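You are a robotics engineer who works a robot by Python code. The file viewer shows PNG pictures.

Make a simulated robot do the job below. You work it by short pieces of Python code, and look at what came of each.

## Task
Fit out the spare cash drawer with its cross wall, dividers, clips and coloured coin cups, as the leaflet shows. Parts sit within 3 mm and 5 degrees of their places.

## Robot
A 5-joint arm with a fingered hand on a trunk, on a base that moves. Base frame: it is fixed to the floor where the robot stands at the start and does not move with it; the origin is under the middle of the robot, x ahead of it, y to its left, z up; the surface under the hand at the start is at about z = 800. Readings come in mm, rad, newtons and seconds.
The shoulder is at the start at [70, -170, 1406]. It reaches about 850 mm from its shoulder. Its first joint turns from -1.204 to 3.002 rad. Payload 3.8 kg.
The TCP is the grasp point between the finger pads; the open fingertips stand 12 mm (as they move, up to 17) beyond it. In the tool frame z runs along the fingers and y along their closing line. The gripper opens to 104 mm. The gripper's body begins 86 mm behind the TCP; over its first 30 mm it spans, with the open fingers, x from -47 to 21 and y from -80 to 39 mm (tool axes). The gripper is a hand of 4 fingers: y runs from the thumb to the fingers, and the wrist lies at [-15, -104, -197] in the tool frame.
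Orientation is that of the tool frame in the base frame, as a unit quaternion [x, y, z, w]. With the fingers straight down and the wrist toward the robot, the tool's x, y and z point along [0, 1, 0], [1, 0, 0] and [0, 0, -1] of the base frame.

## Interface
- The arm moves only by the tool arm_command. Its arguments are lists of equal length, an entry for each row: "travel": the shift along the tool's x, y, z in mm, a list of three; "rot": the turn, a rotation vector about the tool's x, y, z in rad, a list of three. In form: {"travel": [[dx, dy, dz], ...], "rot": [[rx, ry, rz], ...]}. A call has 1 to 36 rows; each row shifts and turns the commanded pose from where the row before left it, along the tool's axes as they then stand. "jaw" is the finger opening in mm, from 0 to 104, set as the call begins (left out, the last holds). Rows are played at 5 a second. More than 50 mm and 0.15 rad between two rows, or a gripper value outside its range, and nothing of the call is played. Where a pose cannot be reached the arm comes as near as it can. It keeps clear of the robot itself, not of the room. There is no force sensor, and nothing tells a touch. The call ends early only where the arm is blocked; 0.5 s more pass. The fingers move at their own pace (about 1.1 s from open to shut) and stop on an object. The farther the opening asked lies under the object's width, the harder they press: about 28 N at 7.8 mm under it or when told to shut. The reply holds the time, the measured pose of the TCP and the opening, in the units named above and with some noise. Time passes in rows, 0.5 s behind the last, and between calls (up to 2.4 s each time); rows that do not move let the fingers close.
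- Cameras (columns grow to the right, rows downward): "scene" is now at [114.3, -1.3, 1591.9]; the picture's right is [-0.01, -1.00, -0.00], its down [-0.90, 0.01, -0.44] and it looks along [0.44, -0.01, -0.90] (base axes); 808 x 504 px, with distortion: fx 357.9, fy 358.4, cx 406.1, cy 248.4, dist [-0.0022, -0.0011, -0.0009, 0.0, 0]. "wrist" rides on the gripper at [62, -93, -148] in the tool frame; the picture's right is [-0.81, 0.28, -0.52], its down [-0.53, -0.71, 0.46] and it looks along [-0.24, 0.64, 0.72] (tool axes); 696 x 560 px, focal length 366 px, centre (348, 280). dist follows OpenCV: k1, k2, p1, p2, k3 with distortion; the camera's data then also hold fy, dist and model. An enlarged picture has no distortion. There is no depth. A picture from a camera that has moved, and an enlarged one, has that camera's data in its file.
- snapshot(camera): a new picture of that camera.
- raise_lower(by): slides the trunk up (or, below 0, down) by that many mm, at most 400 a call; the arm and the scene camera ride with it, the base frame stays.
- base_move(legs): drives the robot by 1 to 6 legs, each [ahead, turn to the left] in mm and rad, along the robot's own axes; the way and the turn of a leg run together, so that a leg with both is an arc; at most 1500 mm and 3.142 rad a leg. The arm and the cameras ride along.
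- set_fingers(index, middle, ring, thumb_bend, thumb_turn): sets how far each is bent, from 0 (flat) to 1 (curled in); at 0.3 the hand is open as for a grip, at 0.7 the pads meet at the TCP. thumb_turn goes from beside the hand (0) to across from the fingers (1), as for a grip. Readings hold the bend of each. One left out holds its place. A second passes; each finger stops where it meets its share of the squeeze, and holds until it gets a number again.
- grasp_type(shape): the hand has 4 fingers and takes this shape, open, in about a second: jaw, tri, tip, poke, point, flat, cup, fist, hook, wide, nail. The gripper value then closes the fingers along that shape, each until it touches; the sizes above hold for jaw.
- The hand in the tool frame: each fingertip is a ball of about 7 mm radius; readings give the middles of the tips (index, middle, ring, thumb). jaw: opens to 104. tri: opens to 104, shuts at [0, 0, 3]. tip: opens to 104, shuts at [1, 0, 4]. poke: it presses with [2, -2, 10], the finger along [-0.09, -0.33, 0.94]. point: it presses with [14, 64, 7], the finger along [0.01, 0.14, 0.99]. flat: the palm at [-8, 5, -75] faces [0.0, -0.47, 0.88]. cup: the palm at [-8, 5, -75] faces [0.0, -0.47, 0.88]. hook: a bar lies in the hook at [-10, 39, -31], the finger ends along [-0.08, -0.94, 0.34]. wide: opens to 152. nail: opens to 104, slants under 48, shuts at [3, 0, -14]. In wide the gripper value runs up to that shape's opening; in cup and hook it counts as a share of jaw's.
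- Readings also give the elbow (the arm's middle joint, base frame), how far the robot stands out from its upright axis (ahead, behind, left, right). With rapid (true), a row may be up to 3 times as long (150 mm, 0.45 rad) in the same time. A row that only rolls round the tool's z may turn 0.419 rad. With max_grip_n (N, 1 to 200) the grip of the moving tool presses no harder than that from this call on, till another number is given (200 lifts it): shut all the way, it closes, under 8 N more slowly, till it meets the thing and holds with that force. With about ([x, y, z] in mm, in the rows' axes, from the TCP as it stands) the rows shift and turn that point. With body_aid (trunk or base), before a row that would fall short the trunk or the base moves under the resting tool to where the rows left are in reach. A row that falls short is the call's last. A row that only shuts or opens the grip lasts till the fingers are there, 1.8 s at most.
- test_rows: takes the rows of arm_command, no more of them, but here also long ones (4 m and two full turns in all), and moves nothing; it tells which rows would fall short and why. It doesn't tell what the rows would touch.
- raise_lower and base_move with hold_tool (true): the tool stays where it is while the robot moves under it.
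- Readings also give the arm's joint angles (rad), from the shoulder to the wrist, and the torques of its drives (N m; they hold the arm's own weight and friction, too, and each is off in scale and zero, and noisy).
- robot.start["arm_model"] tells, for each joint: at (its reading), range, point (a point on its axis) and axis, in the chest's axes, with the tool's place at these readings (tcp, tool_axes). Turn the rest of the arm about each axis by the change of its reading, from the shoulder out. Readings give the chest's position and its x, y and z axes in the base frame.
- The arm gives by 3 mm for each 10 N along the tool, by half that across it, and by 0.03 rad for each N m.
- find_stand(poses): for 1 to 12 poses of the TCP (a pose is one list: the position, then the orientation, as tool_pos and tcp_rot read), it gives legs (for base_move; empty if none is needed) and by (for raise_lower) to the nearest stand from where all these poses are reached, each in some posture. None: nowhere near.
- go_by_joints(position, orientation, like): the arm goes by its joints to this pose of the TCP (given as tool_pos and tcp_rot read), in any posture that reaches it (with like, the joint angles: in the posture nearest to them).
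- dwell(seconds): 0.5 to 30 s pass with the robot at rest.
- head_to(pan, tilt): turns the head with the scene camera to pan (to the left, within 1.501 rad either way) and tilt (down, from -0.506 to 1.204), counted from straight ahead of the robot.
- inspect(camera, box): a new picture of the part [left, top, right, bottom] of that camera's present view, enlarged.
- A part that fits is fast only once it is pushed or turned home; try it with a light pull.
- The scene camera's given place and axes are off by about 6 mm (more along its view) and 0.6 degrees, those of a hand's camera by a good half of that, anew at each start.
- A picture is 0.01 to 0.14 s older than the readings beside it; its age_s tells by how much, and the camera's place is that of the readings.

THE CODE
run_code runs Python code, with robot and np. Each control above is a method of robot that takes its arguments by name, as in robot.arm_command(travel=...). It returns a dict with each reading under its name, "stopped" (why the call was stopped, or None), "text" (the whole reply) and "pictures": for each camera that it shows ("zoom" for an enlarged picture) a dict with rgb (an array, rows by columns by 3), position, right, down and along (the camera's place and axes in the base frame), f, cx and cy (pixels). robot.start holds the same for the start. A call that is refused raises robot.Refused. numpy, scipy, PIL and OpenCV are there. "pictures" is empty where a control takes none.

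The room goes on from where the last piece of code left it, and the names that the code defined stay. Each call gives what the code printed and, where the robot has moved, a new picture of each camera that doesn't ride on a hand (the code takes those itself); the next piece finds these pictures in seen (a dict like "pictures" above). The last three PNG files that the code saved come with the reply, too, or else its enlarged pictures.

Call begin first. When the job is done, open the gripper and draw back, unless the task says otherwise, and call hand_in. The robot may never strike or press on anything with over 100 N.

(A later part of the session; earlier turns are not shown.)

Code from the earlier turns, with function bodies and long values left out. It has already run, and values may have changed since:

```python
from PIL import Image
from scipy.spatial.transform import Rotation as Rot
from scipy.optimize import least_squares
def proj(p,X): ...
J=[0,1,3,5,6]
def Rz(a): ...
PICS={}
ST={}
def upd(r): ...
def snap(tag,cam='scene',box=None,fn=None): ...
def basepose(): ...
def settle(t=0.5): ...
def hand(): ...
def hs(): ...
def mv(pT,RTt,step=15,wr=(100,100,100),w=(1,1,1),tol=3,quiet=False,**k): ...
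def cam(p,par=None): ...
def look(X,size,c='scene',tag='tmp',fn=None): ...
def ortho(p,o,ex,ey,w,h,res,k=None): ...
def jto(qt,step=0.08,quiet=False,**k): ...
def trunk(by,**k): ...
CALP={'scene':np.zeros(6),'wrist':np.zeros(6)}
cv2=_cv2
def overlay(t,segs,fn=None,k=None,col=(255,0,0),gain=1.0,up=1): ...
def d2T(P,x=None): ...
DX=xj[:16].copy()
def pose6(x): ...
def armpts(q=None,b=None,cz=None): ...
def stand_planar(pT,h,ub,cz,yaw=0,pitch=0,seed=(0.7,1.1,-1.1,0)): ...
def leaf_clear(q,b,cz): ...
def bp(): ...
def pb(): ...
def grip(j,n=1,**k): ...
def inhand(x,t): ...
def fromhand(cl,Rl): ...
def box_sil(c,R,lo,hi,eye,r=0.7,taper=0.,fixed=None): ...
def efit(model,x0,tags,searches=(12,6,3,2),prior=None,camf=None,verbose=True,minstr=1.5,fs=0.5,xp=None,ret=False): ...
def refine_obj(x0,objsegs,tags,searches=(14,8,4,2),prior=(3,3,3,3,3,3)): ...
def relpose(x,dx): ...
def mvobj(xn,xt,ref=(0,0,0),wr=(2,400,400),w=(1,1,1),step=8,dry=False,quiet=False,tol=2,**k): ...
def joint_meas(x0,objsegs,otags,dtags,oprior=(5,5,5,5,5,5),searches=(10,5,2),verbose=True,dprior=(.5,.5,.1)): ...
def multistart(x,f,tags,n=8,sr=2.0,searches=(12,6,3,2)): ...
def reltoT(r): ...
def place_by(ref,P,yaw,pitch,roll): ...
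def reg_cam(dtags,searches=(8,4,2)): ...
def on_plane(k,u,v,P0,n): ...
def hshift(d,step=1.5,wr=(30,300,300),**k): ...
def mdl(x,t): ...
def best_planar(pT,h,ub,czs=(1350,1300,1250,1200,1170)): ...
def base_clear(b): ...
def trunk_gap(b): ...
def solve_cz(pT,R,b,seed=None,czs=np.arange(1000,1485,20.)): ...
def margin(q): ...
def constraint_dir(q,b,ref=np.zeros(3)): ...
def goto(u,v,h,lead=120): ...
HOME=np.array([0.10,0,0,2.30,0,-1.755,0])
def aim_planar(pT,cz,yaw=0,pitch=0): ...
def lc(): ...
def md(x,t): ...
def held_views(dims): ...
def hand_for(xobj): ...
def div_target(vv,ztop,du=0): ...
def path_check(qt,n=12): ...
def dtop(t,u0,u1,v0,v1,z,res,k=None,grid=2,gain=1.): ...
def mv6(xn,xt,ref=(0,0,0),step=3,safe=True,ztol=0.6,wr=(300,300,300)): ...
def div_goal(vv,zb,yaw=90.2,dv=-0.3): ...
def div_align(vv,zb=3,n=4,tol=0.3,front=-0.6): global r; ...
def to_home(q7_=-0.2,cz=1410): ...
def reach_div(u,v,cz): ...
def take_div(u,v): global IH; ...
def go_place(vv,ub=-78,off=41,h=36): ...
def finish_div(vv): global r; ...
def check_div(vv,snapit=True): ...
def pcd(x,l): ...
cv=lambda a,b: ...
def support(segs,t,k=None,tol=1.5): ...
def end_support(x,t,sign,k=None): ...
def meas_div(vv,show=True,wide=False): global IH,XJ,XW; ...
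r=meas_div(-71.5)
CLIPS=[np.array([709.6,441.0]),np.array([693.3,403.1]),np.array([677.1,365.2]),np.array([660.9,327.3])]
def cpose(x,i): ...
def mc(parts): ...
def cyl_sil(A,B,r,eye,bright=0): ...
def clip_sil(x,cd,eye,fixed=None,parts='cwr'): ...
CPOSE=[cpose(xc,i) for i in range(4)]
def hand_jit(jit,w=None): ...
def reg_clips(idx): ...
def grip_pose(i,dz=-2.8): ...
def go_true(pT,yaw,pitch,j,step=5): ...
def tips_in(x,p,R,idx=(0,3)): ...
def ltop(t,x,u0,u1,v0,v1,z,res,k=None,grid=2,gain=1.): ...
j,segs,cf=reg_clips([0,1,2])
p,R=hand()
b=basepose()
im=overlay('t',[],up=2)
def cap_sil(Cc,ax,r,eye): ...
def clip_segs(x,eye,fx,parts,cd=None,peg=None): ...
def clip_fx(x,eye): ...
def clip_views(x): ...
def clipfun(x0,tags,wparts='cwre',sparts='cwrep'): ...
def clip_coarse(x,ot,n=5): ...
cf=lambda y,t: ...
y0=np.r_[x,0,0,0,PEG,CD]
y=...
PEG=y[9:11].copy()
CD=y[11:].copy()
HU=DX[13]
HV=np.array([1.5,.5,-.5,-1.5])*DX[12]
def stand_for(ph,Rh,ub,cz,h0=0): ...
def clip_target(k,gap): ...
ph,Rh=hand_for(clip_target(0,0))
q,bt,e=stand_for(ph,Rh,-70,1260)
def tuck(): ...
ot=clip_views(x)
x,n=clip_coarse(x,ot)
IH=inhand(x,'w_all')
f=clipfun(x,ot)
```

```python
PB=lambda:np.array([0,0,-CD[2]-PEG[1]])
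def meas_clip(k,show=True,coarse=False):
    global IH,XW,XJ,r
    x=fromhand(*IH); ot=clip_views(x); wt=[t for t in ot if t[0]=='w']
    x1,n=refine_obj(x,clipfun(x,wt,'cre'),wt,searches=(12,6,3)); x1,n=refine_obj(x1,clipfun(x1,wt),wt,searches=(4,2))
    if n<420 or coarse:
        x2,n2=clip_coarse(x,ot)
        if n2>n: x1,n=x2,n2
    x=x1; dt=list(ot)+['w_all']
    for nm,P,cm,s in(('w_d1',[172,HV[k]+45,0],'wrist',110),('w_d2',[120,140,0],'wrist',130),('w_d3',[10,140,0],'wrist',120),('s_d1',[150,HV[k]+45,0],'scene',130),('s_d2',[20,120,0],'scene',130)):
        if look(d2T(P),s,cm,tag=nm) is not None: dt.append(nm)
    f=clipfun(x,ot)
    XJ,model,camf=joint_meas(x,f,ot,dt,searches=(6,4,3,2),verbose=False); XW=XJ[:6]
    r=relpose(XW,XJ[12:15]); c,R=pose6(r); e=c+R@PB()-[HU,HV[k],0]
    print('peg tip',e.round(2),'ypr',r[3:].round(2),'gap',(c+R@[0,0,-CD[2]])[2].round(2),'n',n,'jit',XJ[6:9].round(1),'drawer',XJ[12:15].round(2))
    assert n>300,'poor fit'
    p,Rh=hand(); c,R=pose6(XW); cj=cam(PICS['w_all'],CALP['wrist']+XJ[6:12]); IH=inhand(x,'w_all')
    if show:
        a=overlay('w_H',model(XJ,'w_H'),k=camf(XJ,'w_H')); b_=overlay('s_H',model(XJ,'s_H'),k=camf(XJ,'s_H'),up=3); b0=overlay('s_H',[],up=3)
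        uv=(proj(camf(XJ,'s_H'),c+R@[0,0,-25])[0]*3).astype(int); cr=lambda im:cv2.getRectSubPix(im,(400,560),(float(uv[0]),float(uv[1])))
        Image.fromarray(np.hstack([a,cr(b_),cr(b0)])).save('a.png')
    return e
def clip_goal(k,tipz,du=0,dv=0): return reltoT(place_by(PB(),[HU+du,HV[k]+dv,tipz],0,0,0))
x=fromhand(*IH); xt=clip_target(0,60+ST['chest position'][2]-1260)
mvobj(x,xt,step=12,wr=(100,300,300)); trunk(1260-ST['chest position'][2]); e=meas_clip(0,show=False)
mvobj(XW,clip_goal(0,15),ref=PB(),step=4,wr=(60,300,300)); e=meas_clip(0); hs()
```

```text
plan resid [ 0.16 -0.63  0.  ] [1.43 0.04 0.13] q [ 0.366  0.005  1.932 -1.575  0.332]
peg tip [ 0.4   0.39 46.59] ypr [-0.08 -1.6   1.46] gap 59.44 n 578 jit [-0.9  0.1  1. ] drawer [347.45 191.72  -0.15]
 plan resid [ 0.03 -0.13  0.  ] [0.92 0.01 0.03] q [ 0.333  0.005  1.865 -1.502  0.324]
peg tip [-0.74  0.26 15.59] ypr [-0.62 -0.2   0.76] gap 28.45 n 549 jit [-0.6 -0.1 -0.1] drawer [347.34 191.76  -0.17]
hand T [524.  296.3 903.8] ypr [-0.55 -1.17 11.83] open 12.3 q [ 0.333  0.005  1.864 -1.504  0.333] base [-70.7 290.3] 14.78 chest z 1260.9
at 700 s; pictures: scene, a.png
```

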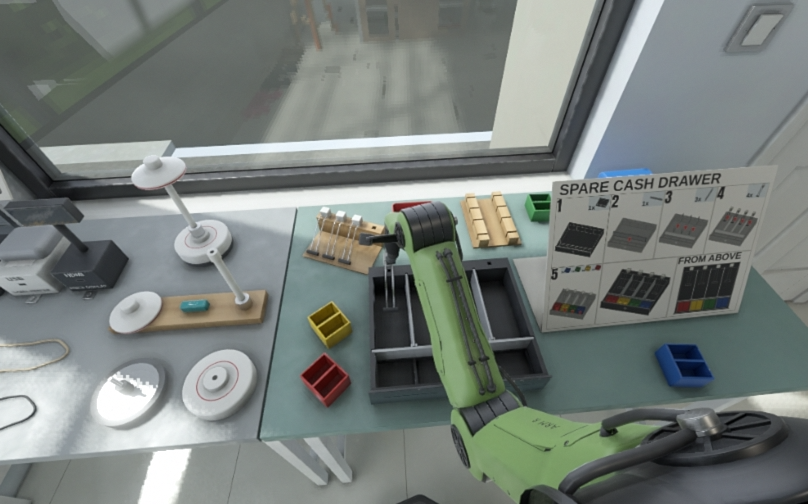

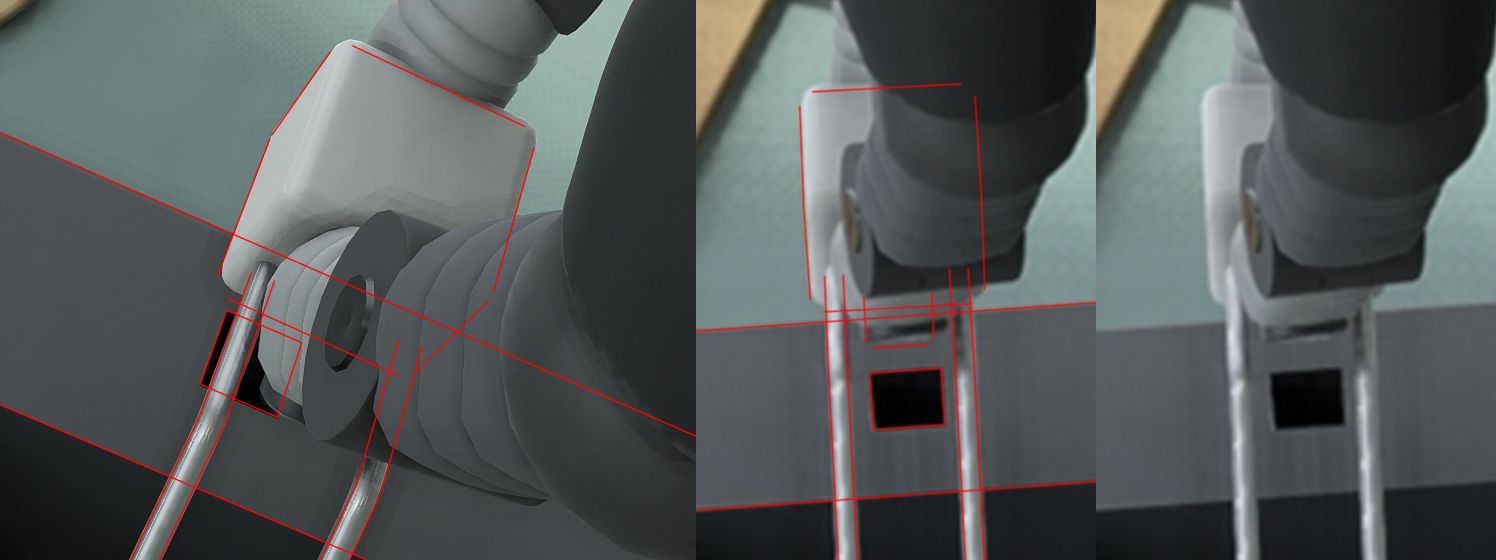

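```python
f=clipfun(XW,['w_H','w_W','w_Ro','s_H']); kk=lambda t:cam(PICS[t],CALP['wrist']+XJ[6:12]) if t[0]=='w' else cam(PICS[t])
Image.fromarray(np.hstack([overlay(t,f(XW,t),k=kk(t),gain=1.8) for t in('w_W','w_Ro')])).save('a.png'); Image.fromarray(overlay('s_H',f(XW,'s_H'),up=3,gain=1.6)[500:1400,900:1500]).save('b.png')
```

```text
at 700 s; pictures: a.png, b.png
```

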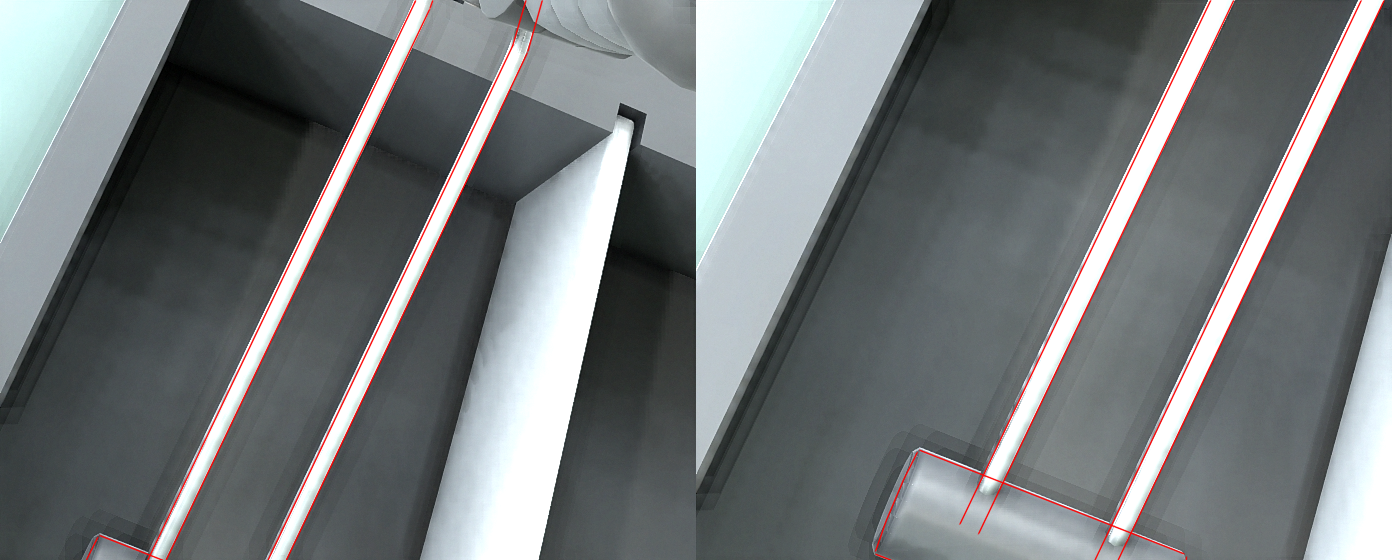

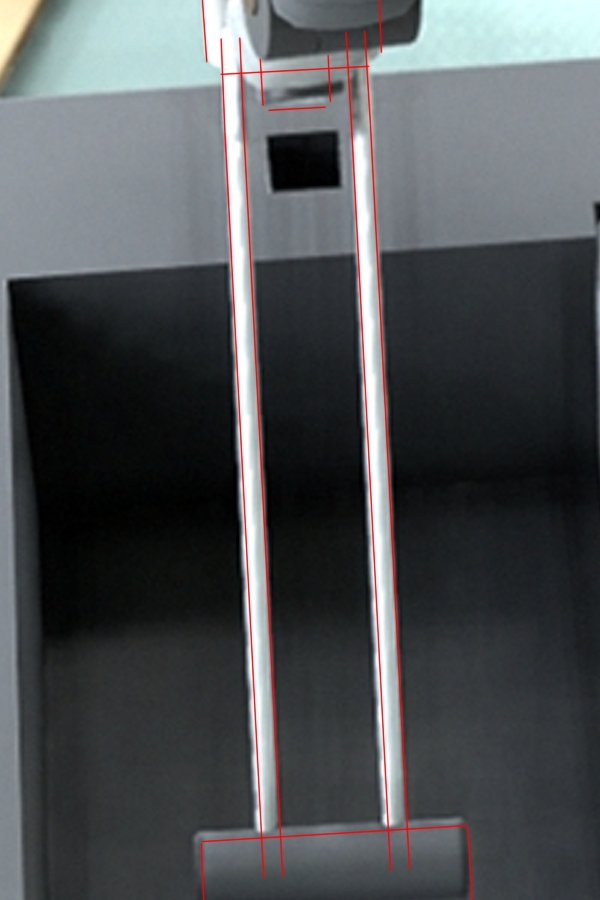

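```python
WB=1
def clip_sil(x,cd,eye,fixed=None,parts='cwr'):
    c,R=pose6(x); dx,dy,dz,wy,z1,xb,zb,xr,zr,rw,rr,lr=cd[:12]; P=lambda *a:c+R@np.array(a,float)
    out,used=box_sil(c,R,[-dx/2,-dy/2,-dz],[dx/2,dy/2,0],eye,1.5,0,fixed)
    out=out*2 if 'c' in parts else []
    if 'w' in parts:
        for s in(1,-1):
            out+=cyl_sil(P(-dx/2,s*wy,z1),P(xb,s*wy,zb),rw,eye,WB)+cyl_sil(P(xb,s*wy,zb),P(xr,s*wy,zr),rw,eye,WB)
    if 'r' in parts: out+=cyl_sil(P(xr,lr,zr),P(xr,-lr,zr),rr,eye,0)*2
    return out,used
CD[9]=1.18
e=meas_clip(0,coarse=True)
f=clipfun(XW,['w_H','w_W','w_Ro','s_H'])
Image.fromarray(np.hstack([overlay('w_Ro',f(XW,'w_Ro'),k=kk('w_Ro'),gain=1.3),overlay('s_H',f(XW,'s_H'),up=3,gain=1.3)[900:1460,900:1500]])).save('b.png')
e=meas_clip(0,show=False)
```

```text
peg tip [-0.01  0.25 14.92] ypr [-0.69  1.05  1.15] gap 27.78 n 1120 jit [-0.4 -0.4 -0.2] drawer [347.38 191.76  -0.17]
peg tip [-0.    0.25 14.9 ] ypr [-0.69  1.04  1.14] gap 27.76 n 1100 jit [-0.4 -0.3 -0.2] drawer [347.38 191.76  -0.17]
at 700 s; pictures: a.png, b.png
```

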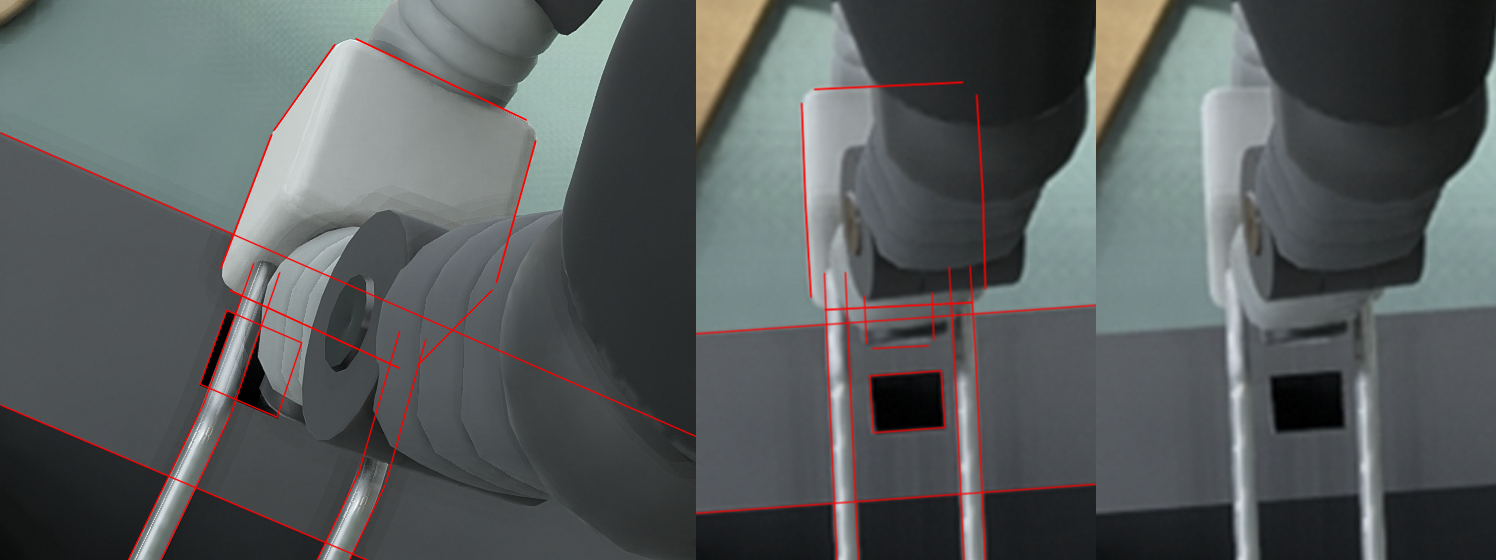

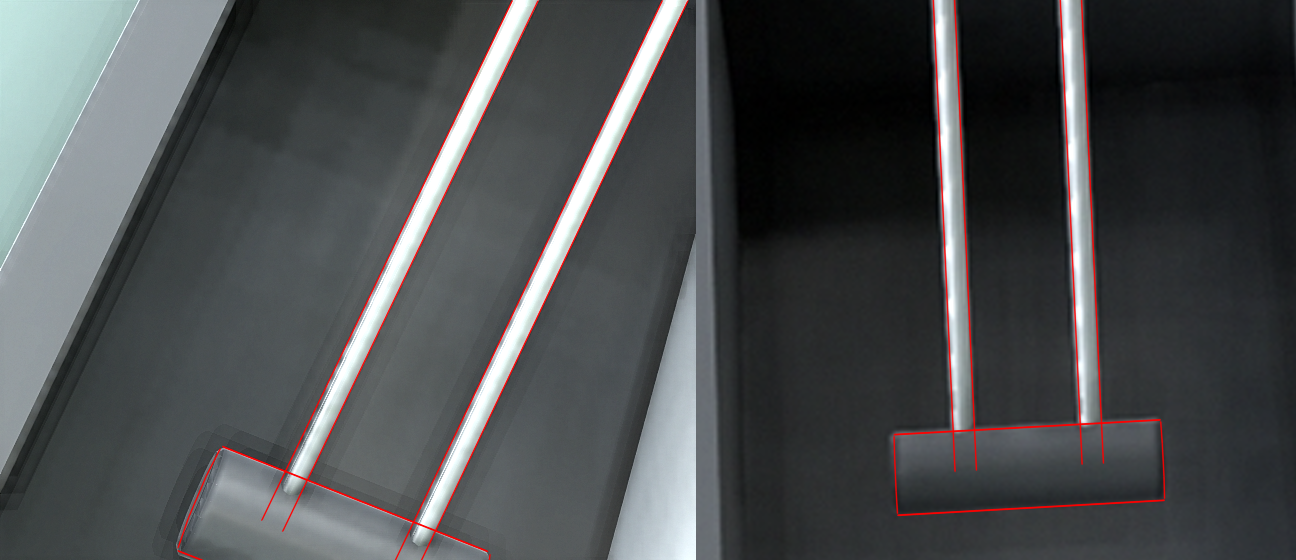

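```python
def clip_align(k,tipz=2.5,n=4,tol=0.25):
    global e
    for i in range(n):
        if max(abs(e[0]),abs(e[1]))<tol and abs(e[2]-tipz)<1.3 and abs(r[3])<1.2 and abs(r[4])<1.0: return True
        mvobj(XW,clip_goal(k,tipz,*BIAS),ref=PB(),step=2,wr=(30,200,200),quiet=True); e=meas_clip(k,show=(i==n-1))-np.r_[BIAS,0]
    return False
BIAS=np.array([0.,0.])
print(clip_align(0)); e=meas_clip(0)
```

```text
peg tip [ 0.56 -1.39  3.02] ypr [0.28 0.16 0.61] gap 15.88 n 1018 jit [-0.4  0.8 -0.7] drawer [347.42 191.75  -0.16]
peg tip [-0.18 -0.03  2.78] ypr [ 0.11 -0.05  0.89] gap 15.64 n 1009 jit [-0.7  0.2 -0.2] drawer [347.54 191.75  -0.15]
True
peg tip [-0.17 -0.02  2.79] ypr [ 0.11 -0.07  0.89] gap 15.65 n 1022 jit [-0.7  0.3 -0.2] drawer [347.54 191.75  -0.15]
at 703 s; pictures: scene, a.png
```

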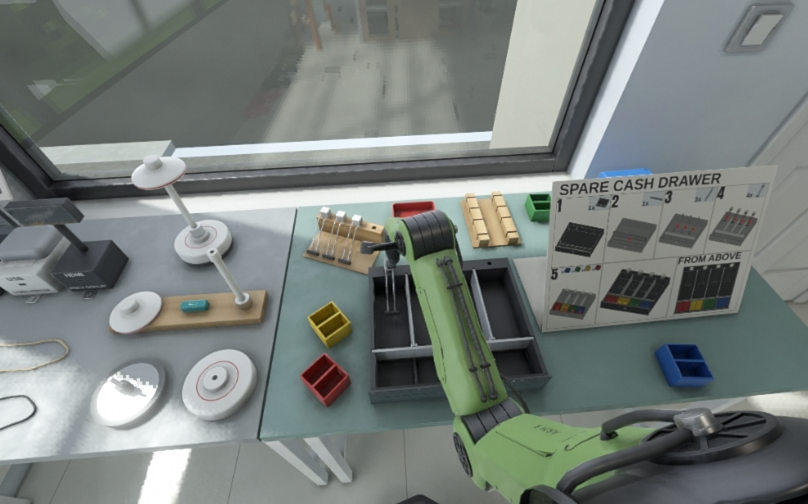

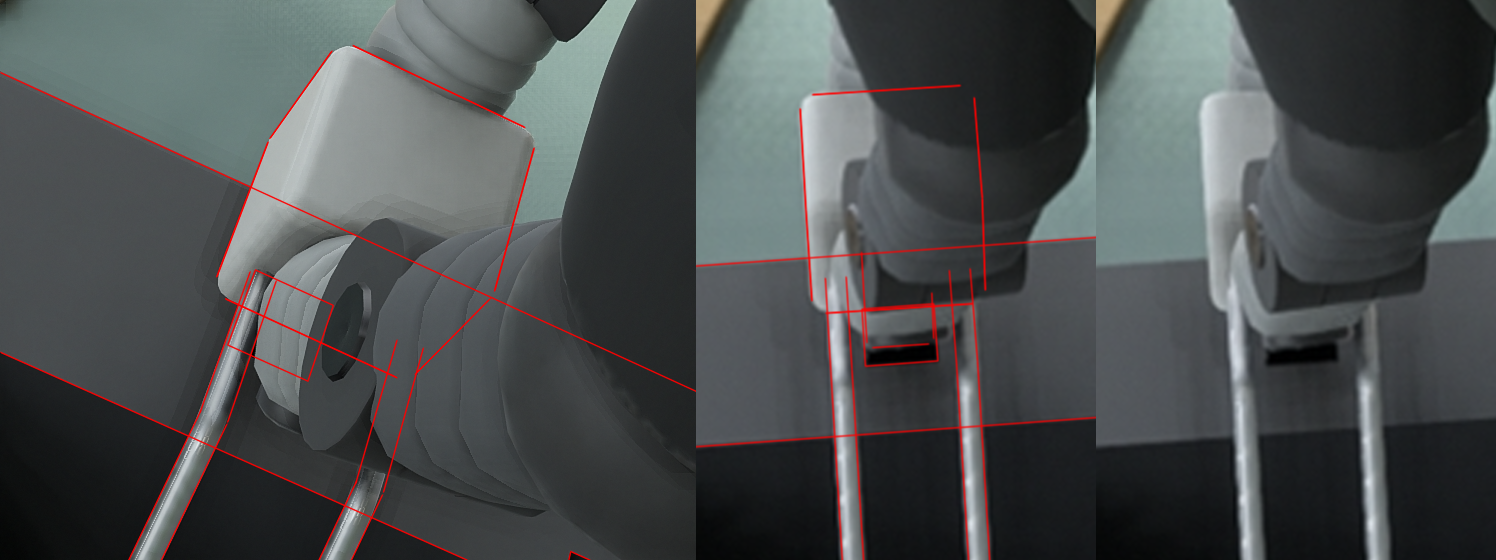

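```python
trunk(-6); e=meas_clip(0); print(ST['fingertips'],ST['joint torques']); hs()
```

```text
peg tip [-0.44  0.25 -3.2 ] ypr [0.09 0.07 0.97] gap 9.66 n 972 jit [-1.  -0.2 -0. ] drawer [347.56 191.74  -0.14]
[[0.3, 14.1, 3.8], [-8.0, -1.7, -58.6], [-24.6, -4.2, -66.6], [0.2, -14.2, 2.9]] [15.0, -0.33, -0.17, 5.61, 0.14, 0.93, 0.02]
hand T [523.  295.9 886.5] ypr [ 0.32 -2.38 11.44] open 12.3 q [ 0.3    0.003  1.85  -1.44   0.316] base [-69.9 291.9] 14.78 chest z 1257.7
at 704 s; pictures: scene, a.png
```

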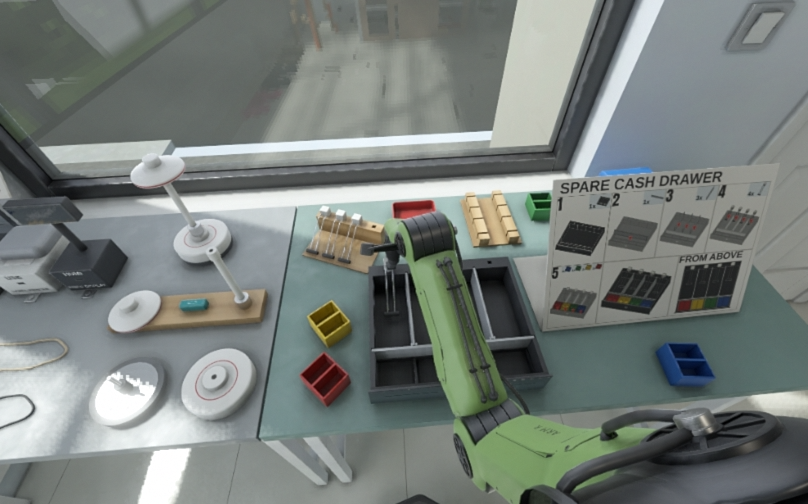

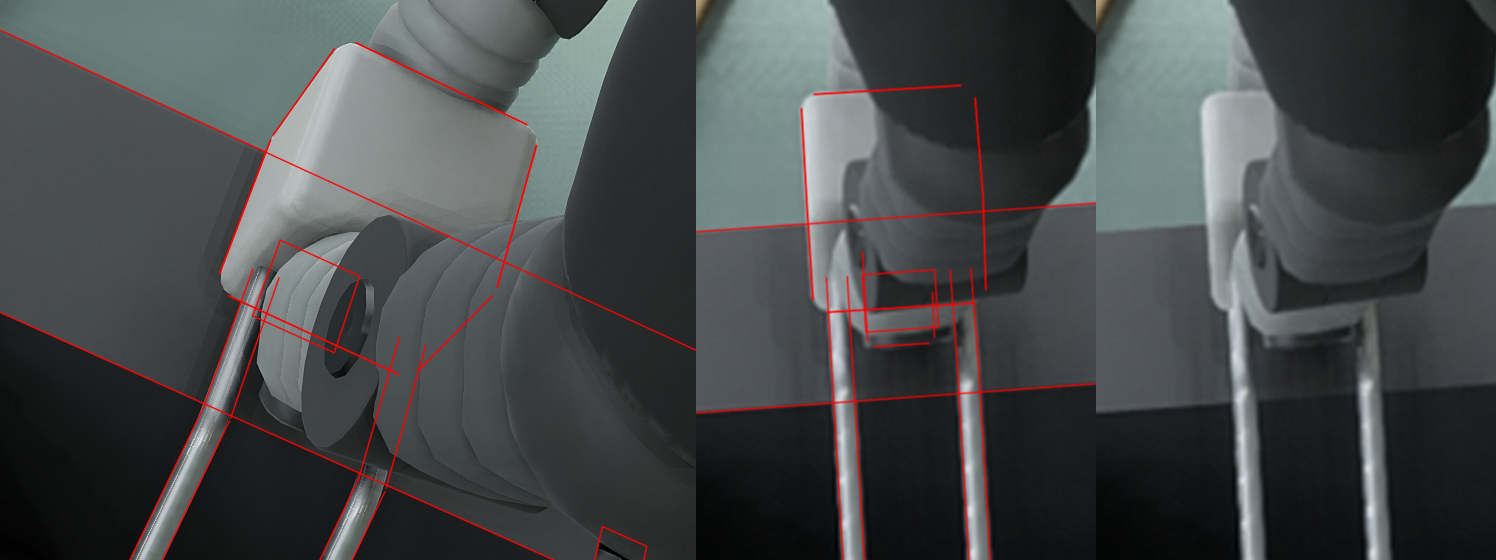

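```python
trunk(-5); e=meas_clip(0,show=False); print(ST['fingertips'],ST['joint torques'])
trunk(-5); e=meas_clip(0); print(ST['fingertips'],ST['joint torques']); hs()
```

```text
peg tip [-0.96  0.22 -8.32] ypr [ 0.09 -0.77  0.74] gap 4.54 n 962 jit [ 0.2 -0.4 -0.4] drawer [347.48 191.78  -0.16]
[[0.3, 14.1, 3.8], [-8.0, -1.7, -58.6], [-24.6, -4.2, -66.6], [0.2, -14.2, 2.9]] [14.8, -0.14, -0.16, 5.44, 0.21, 1.01, -0.01]
peg tip [ -1.09  -0.06 -12.54] ypr [-0.33 -0.3  -0.19] gap 0.32 n 968 jit [-0.5 -0.2 -0.1] drawer [347.58 191.83  -0.15]
[[0.3, 14.1, 3.8], [-8.0, -1.7, -58.6], [-24.6, -4.2, -66.6], [0.2, -14.2, 2.9]] [13.61, -0.56, -0.2, 4.48, 0.21, 0.44, -0.07]
hand T [522.7 296.2 876.4] ypr [ 0.32 -2.36 11.44] open 12.3 q [ 0.302  0.003  1.85  -1.44   0.316] base [-69.1 289.3] 14.78 chest z 1246.7
at 707 s; pictures: scene, a.png
```

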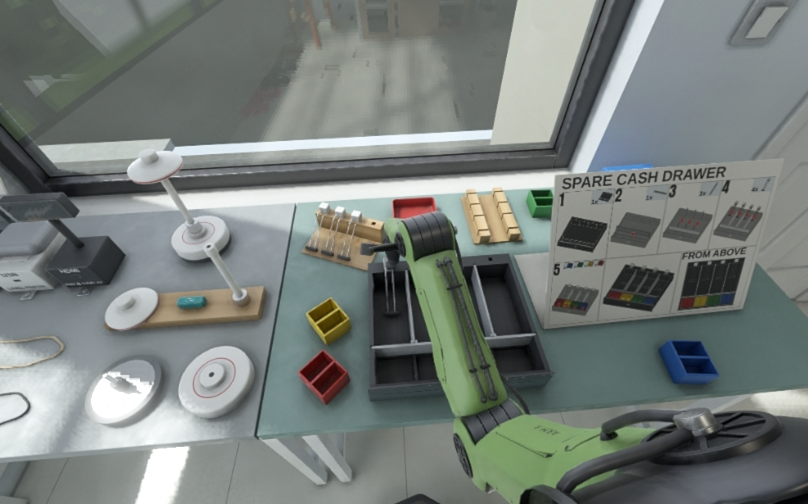

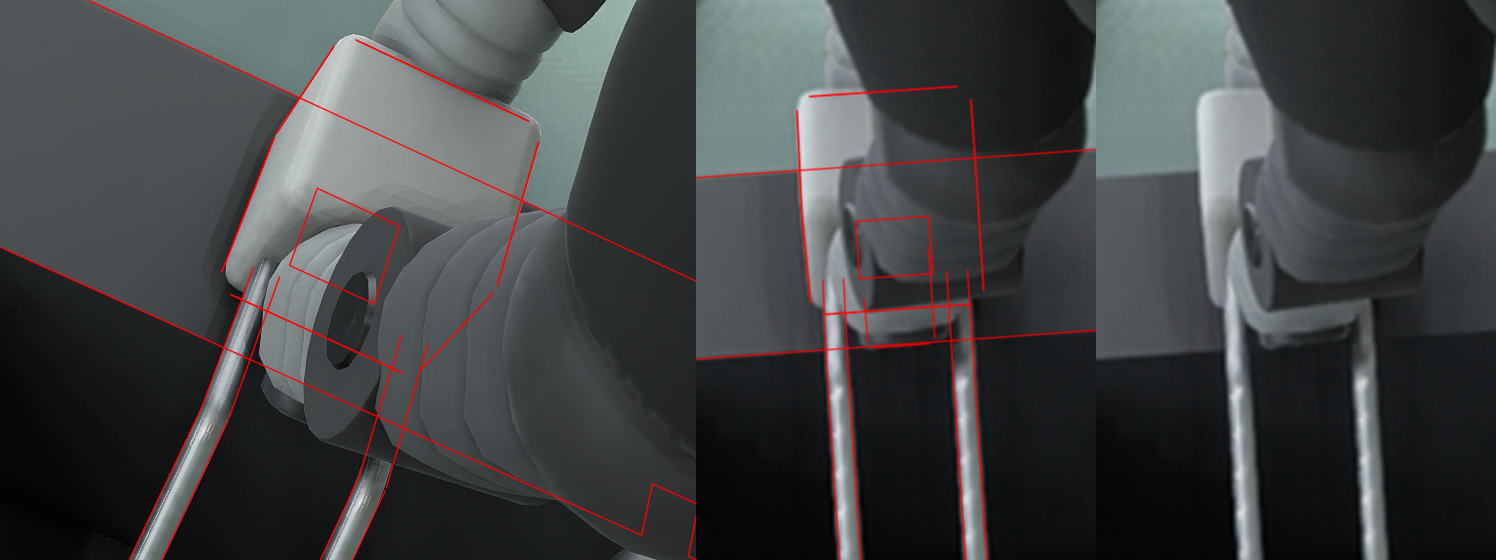

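```python
def torq(n=4):
    T=[]
    for i in range(n): upd(robot.dwell(seconds=0.5)); T.append(ST['joint torques'])
    return np.mean(T,0)[J].round(2)
print(torq())
trunk(-2); print(torq()); e=meas_clip(0,coarse=True); print(ST['fingertips']); hs()
```

```text
[13.18 -0.26  4.68  0.27 -0.07]
[11.7  -0.31  4.02  0.03 -0.12]
peg tip [ -0.71   0.01 -12.7 ] ypr [-0.28  1.66  0.  ] gap 0.16 n 985 jit [-0.3  0.3 -0.6] drawer [347.59 191.74  -0.16]
[[1.3, 12.7, 3.9], [-8.0, -1.7, -58.6], [-24.6, -4.2, -66.6], [0.9, -13.5, 2.7]]
hand T [523.7 296.5 875.6] ypr [ 0.26 -2.39 11.55] open 14.5 q [ 0.305  0.003  1.855 -1.449  0.318] base [-69.2 290.2] 14.78 chest z 1242.6
at 712 s; pictures: scene, a.png
```

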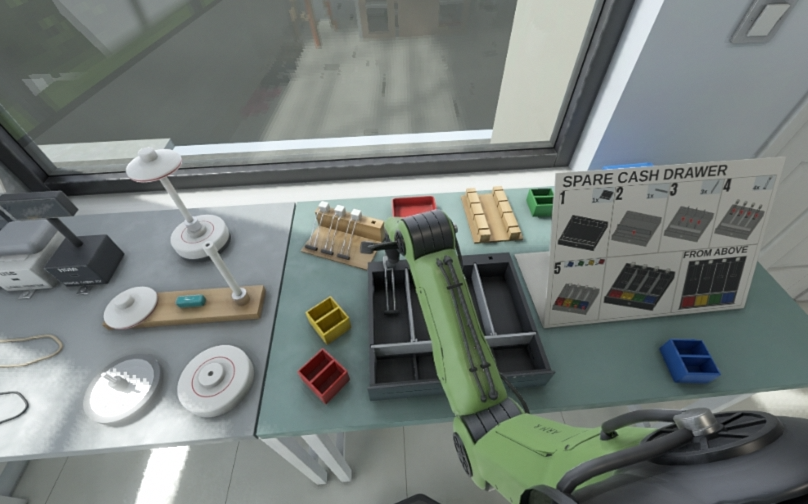

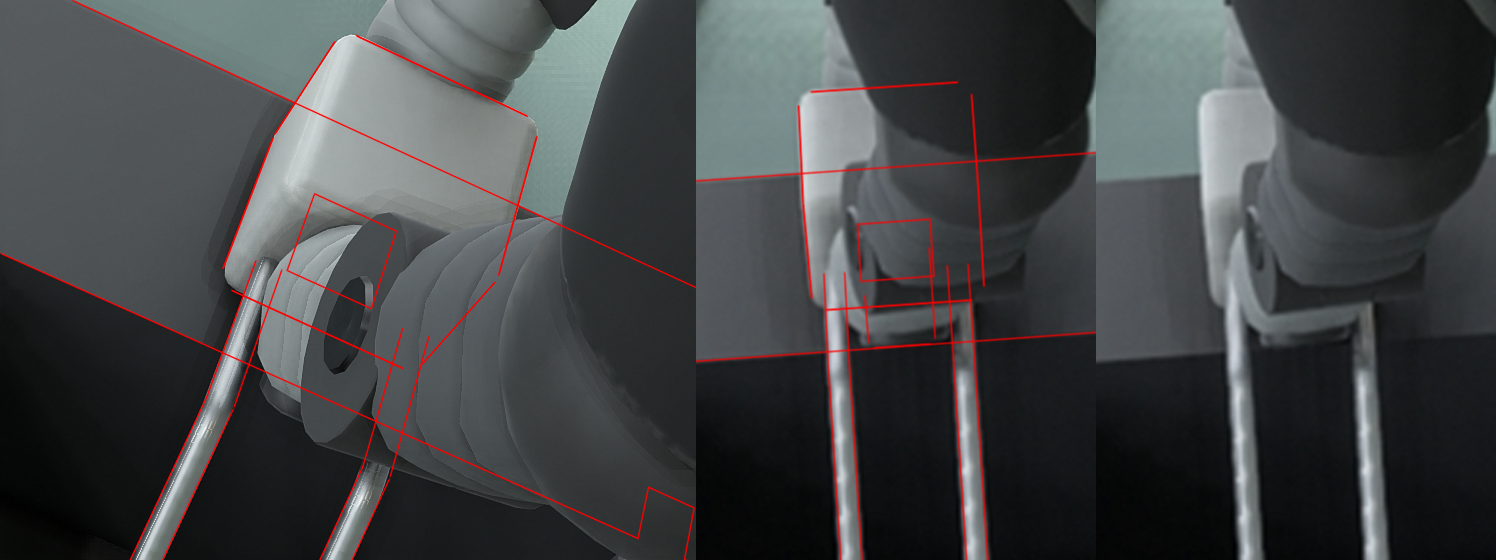

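```python
import inspect as _i
print(ST.keys())
print(torq())
e=meas_clip(0)
snap('s','scene',fn='b.png')
```

```text
dict_keys(['stopped', 'text', 't', 'tool_pos', 'tcp_rot', 'opening', 'shape', 'bend', 'fingertips', 'joint angles', 'joint torques', 'elbow', 'trunk travel left (down, up)', 'robot x, y, heading', 'stands out', 'chest position', 'chest axes', 'head pan, tilt'])
[11.84 -0.45  4.06  0.1  -0.16]
peg tip [ -0.65  -0.   -12.71] ypr [-0.31  1.79  0.01] gap 0.15 n 952 jit [-0.3  0.3 -0.6] drawer [347.57 191.74  -0.16]
at 714 s; pictures: scene, a.png, b.png
```

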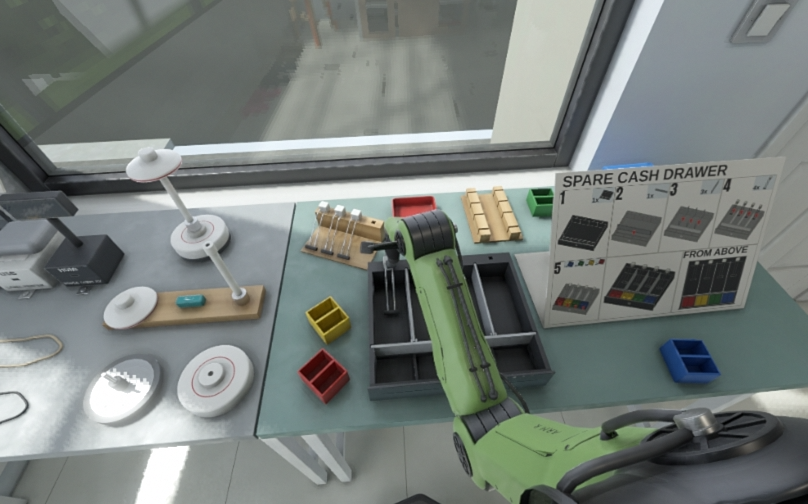

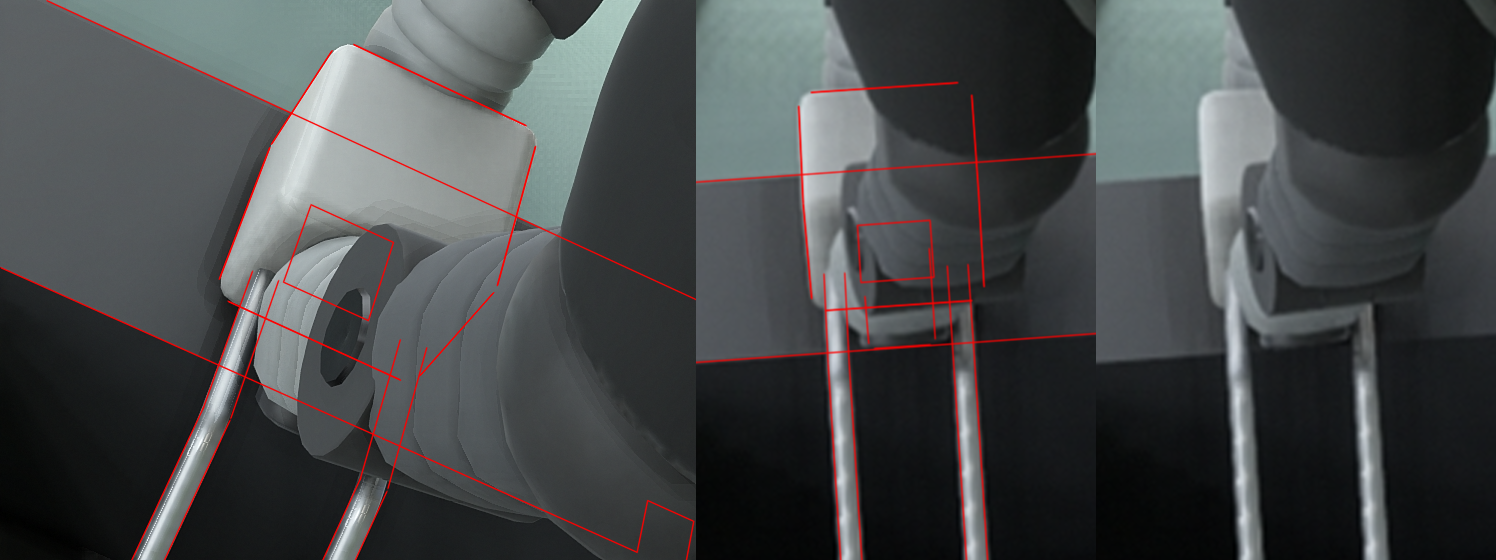

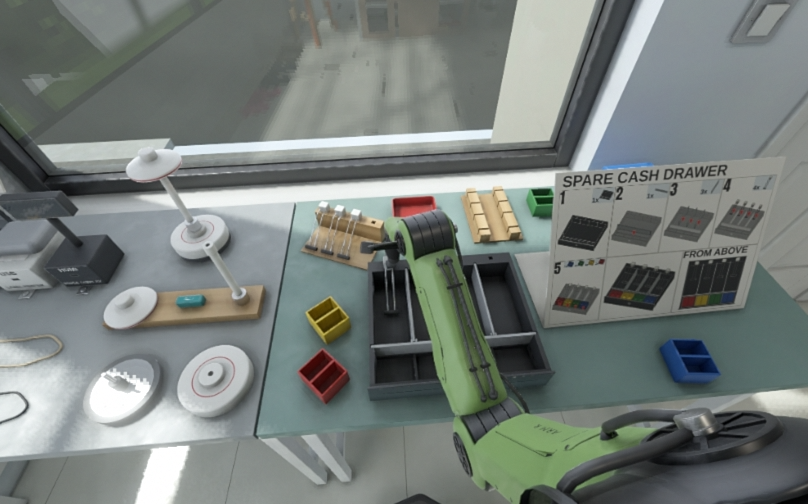

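```python
trunk(-2); print(torq(), hand()[0]); e=meas_clip(0,show=False)
trunk(3); print(torq(), hand()[0]); e=meas_clip(0,show=False)
trunk(2); print(torq(), hand()[0]); e=meas_clip(0)
```

```text
[10.05 -0.14  3.03 -0.27 -0.2 ] [523.424 295.672 876.192]
peg tip [ -0.67   0.   -12.66] ypr [-0.31  1.76  0.05] gap 0.19 n 953 jit [-1.2  0.3  0.2] drawer [347.47 191.77  -0.16]
[13.23 -0.13  4.85  0.54 -0.14] [523.414 296.236 875.143]
peg tip [ -0.57   0.01 -12.79] ypr [-0.32  1.69  0.01] gap 0.07 n 975 jit [-0.2 -0.2 -0.7] drawer [347.52 191.76  -0.16]
[15.79 -0.04  5.76  1.14  0.01] [523.602 296.171 875.527]
peg tip [ -0.51  -0.01 -12.98] ypr [-0.33  1.86  0.04] gap -0.12 n 933 jit [-0.2 -0.2 -0.8] drawer [347.5  191.73  -0.16]
at 723 s; pictures: scene, a.png
```

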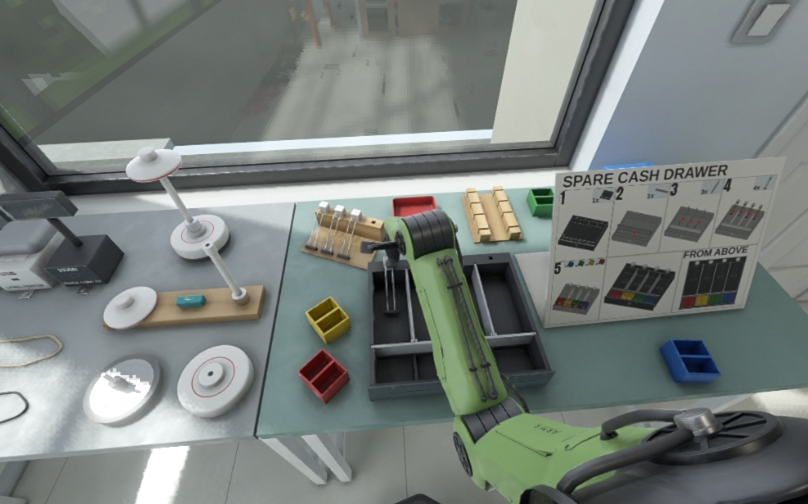

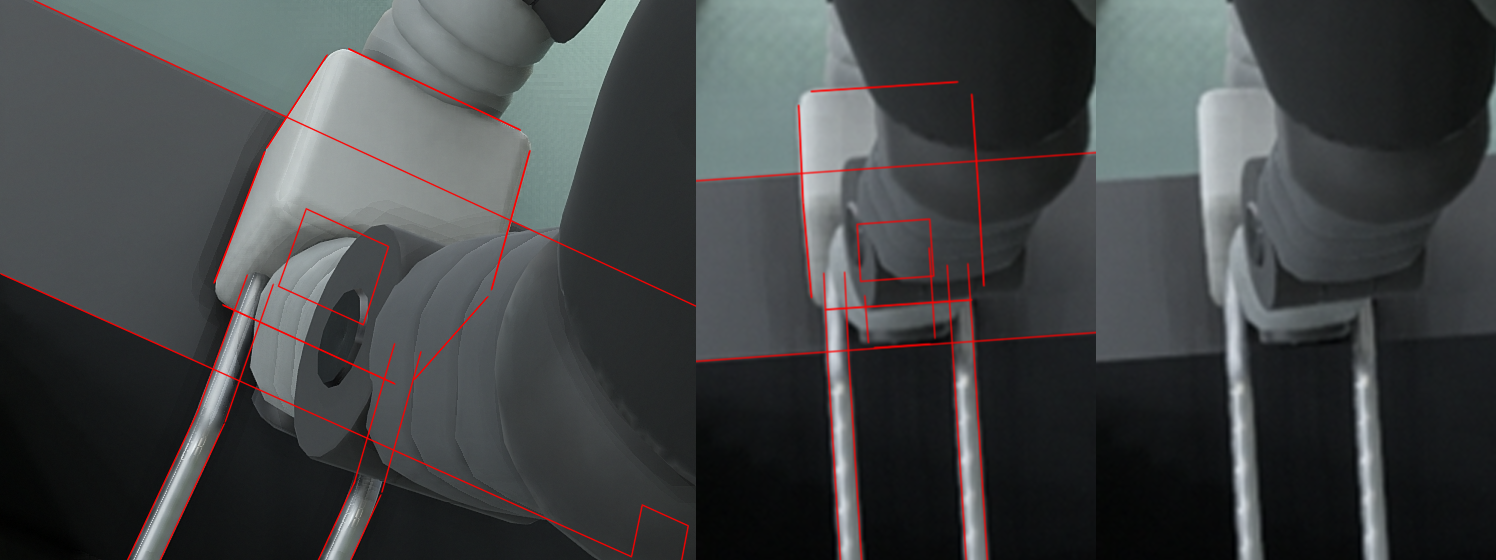

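```python
trunk(1.5); print(torq(), hand()[0]); e=meas_clip(0)
```

```text
[16.59 -0.29  6.73  1.23  0.01] [523.554 295.833 876.801]
peg tip [ -0.69   0.03 -12.69] ypr [-0.3   1.92  0.1 ] gap 0.16 n 886 jit [-0.8  0.  -0.5] drawer [347.62 191.76  -0.16]
at 726 s; pictures: scene, a.png
```

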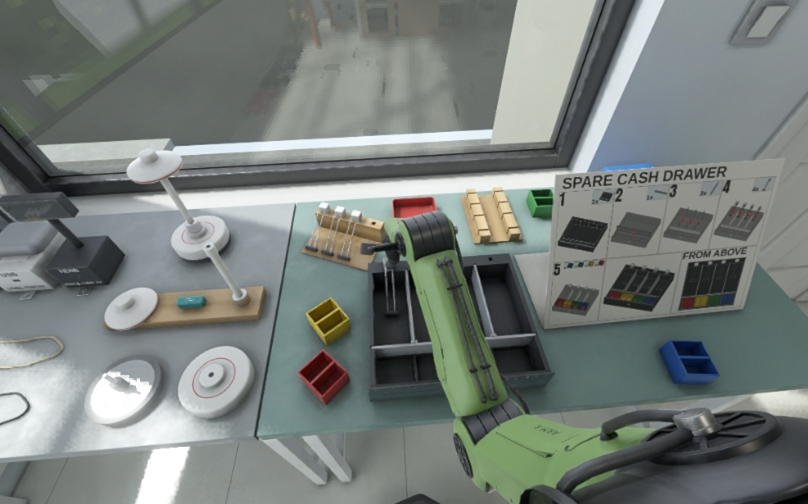

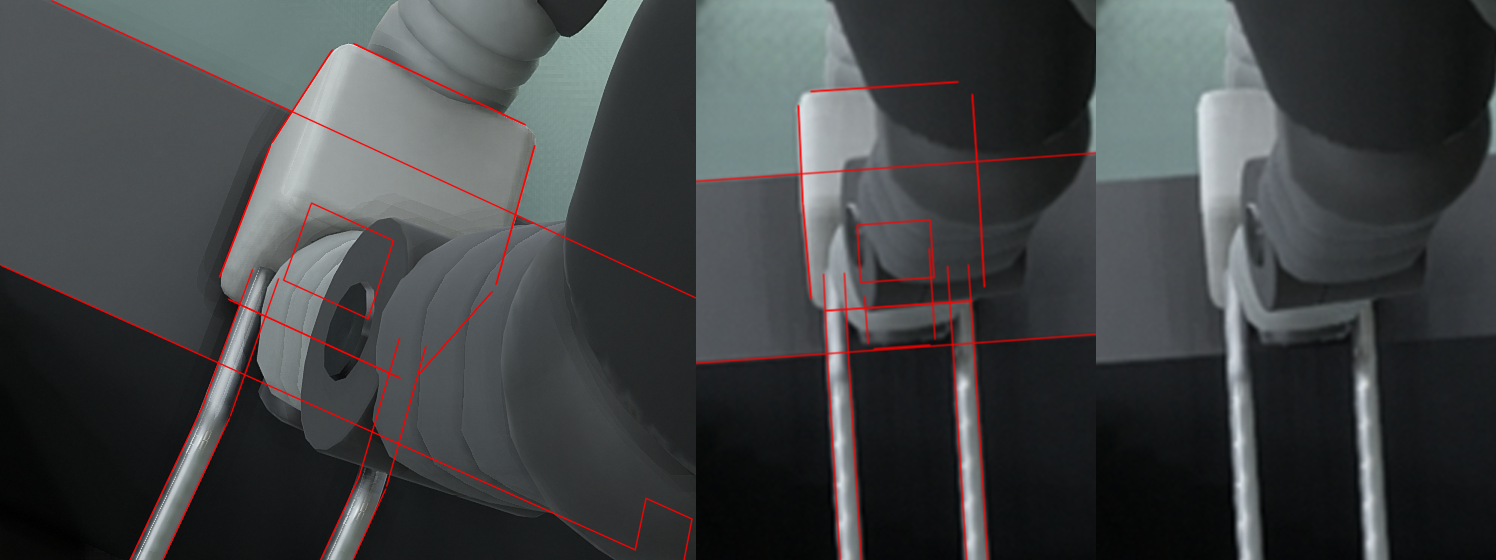

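```python
trunk(-4.5); print(torq()); trunk(2.5); print(torq())
grip(32)
XC0=XW.copy()
trunk(40)
c,R=pose6(XW)
look(c+R@[0,0,-15],60,'wrist',tag='t1',fn='a.png'); look(c+R@[-20,0,-25],110,'scene',tag='t2',fn='b.png')
```

```text
[13.19 -0.3   4.28  0.47 -0.09]
[14.    0.01  5.16  0.59 -0.08]
open 34.5 [0.57, 0.93, 0.95, 0.55, 1.0] [[1.2, 21.6, 3.6], [-9.2, -3.4, -46.8], [-25.3, -6.7, -53.9], [-0.1, -24.3, 2.1]]
at 736 s; pictures: scene, a.png, b.png
```

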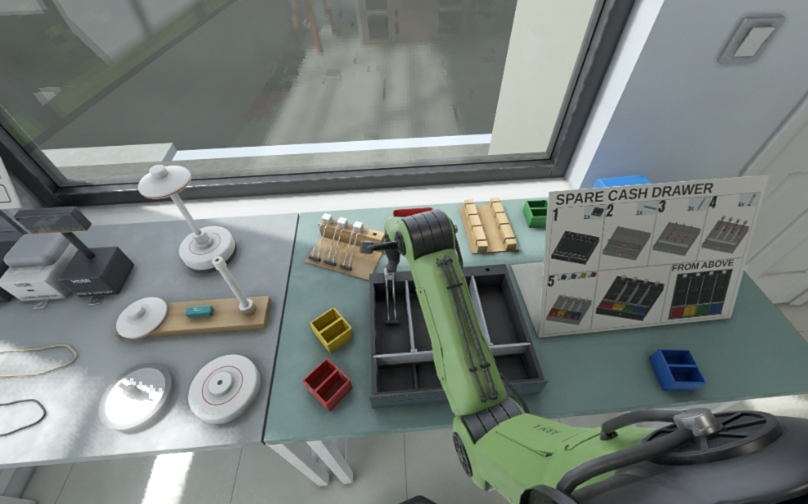

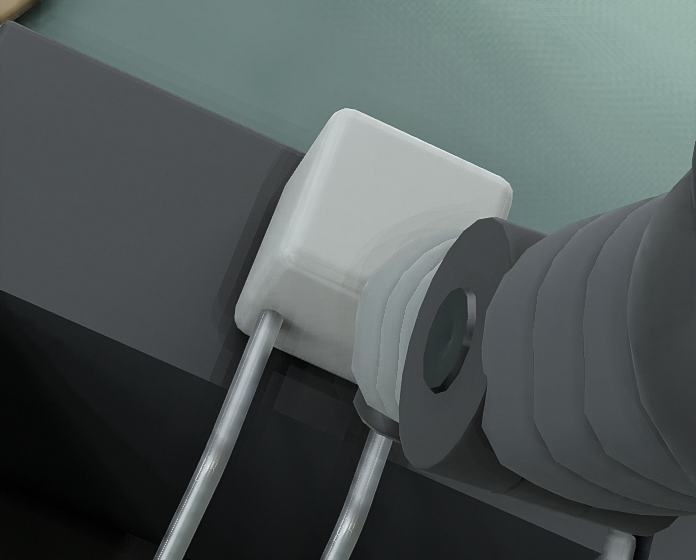

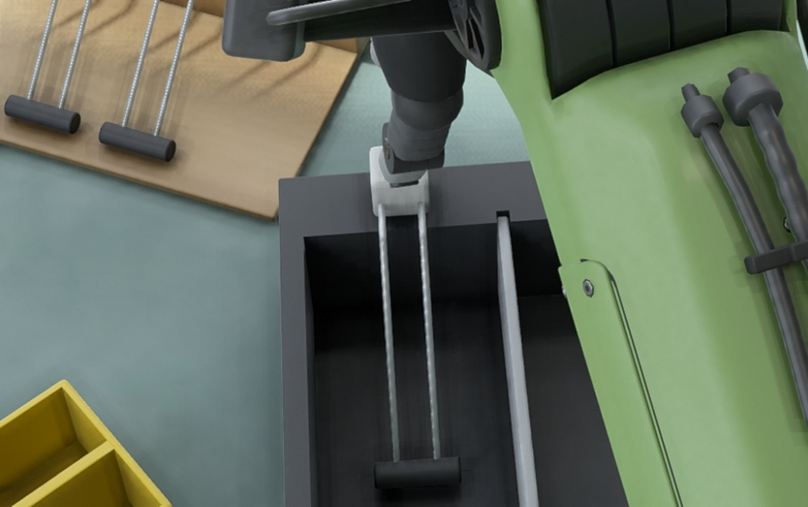

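```python
IH0=IH
trunk(1410-ST['chest position'][2]); tuck(); 
upd(robot.base_move(legs=[[-120.0,0.0]])); settle(); pb()
q,b,e_=stand_planar(np.r_[CLIPS[2],868],-10,-20,1300,yaw=-23); print(q,b,e_,base_clear(b),trunk_gap(b),leaf_clear(q,b,1300).round())
to_home(q7_=0.28); hs()
print(basepose())
```

```text
path: tcp min [ 408.  268. 1043.] max [ 523.  296. 1072.] leaflet gap 222
hand T [ 407.7  268.4 1071.4] ypr [ 0.07  1.38 11.17] open 30.9 q [ 0.096 -0.002  2.302 -1.749  0.325] base [-69.7 291.5] 14.78 chest z 1410.9
base [-183.4  261.3] 14.72
[ 0.813  0.     0.     0.76   0.    -0.908  0.286] [-20.    635.465  -0.175] 4.547473508864641e-13 38.687012620129906 102.94965379998956 [400. 307. 309. 327. 339. 337.]
path: tcp min [ 293.  237. 1069.] max [ 294.  239. 1070.] leaflet gap 267
hand T [ 294.4  236.9 1070.8] ypr [1.92 0.96 9.58] open 30.9 q [ 0.098  0.     2.302 -1.754  0.281] base [-184.2  261.2] 14.73 chest z 1409.9
hand T [ 294.4  236.9 1070.8] ypr [1.92 0.96 9.58] open 30.9 q [ 0.098  0.     2.302 -1.754  0.281] base [-184.2  261.2] 14.73 chest z 1409.9
[-184.236  261.204    0.257]
at 747 s; pictures: scene
```

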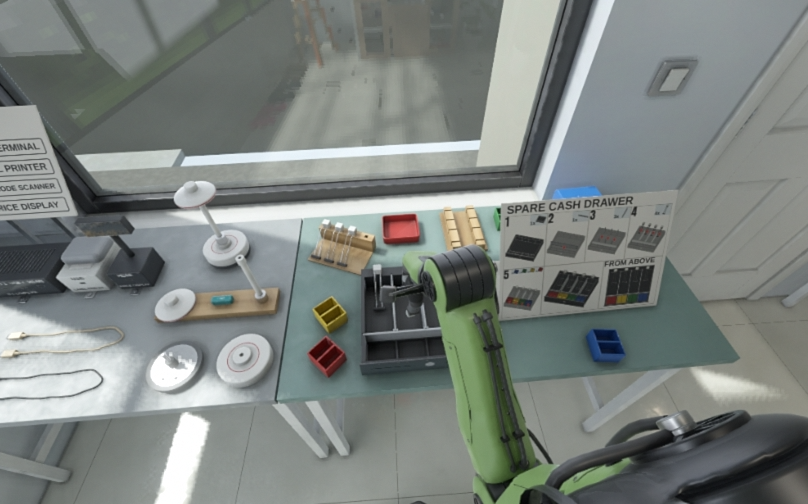

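```python
look(d2T([HU,HV[0],0]),60,'scene',tag='t2',fn='a.png')
look(d2T([HU,HV[0],0]),60,'wrist',tag='t1',fn='b.png')
goto(b[0],b[1],-10)
upd(robot.head_to(pan=-0.15,tilt=0.8))
```

```text
base [-22.7 633.9] -9.95
at 765 s; pictures: scene, a.png, b.png
```

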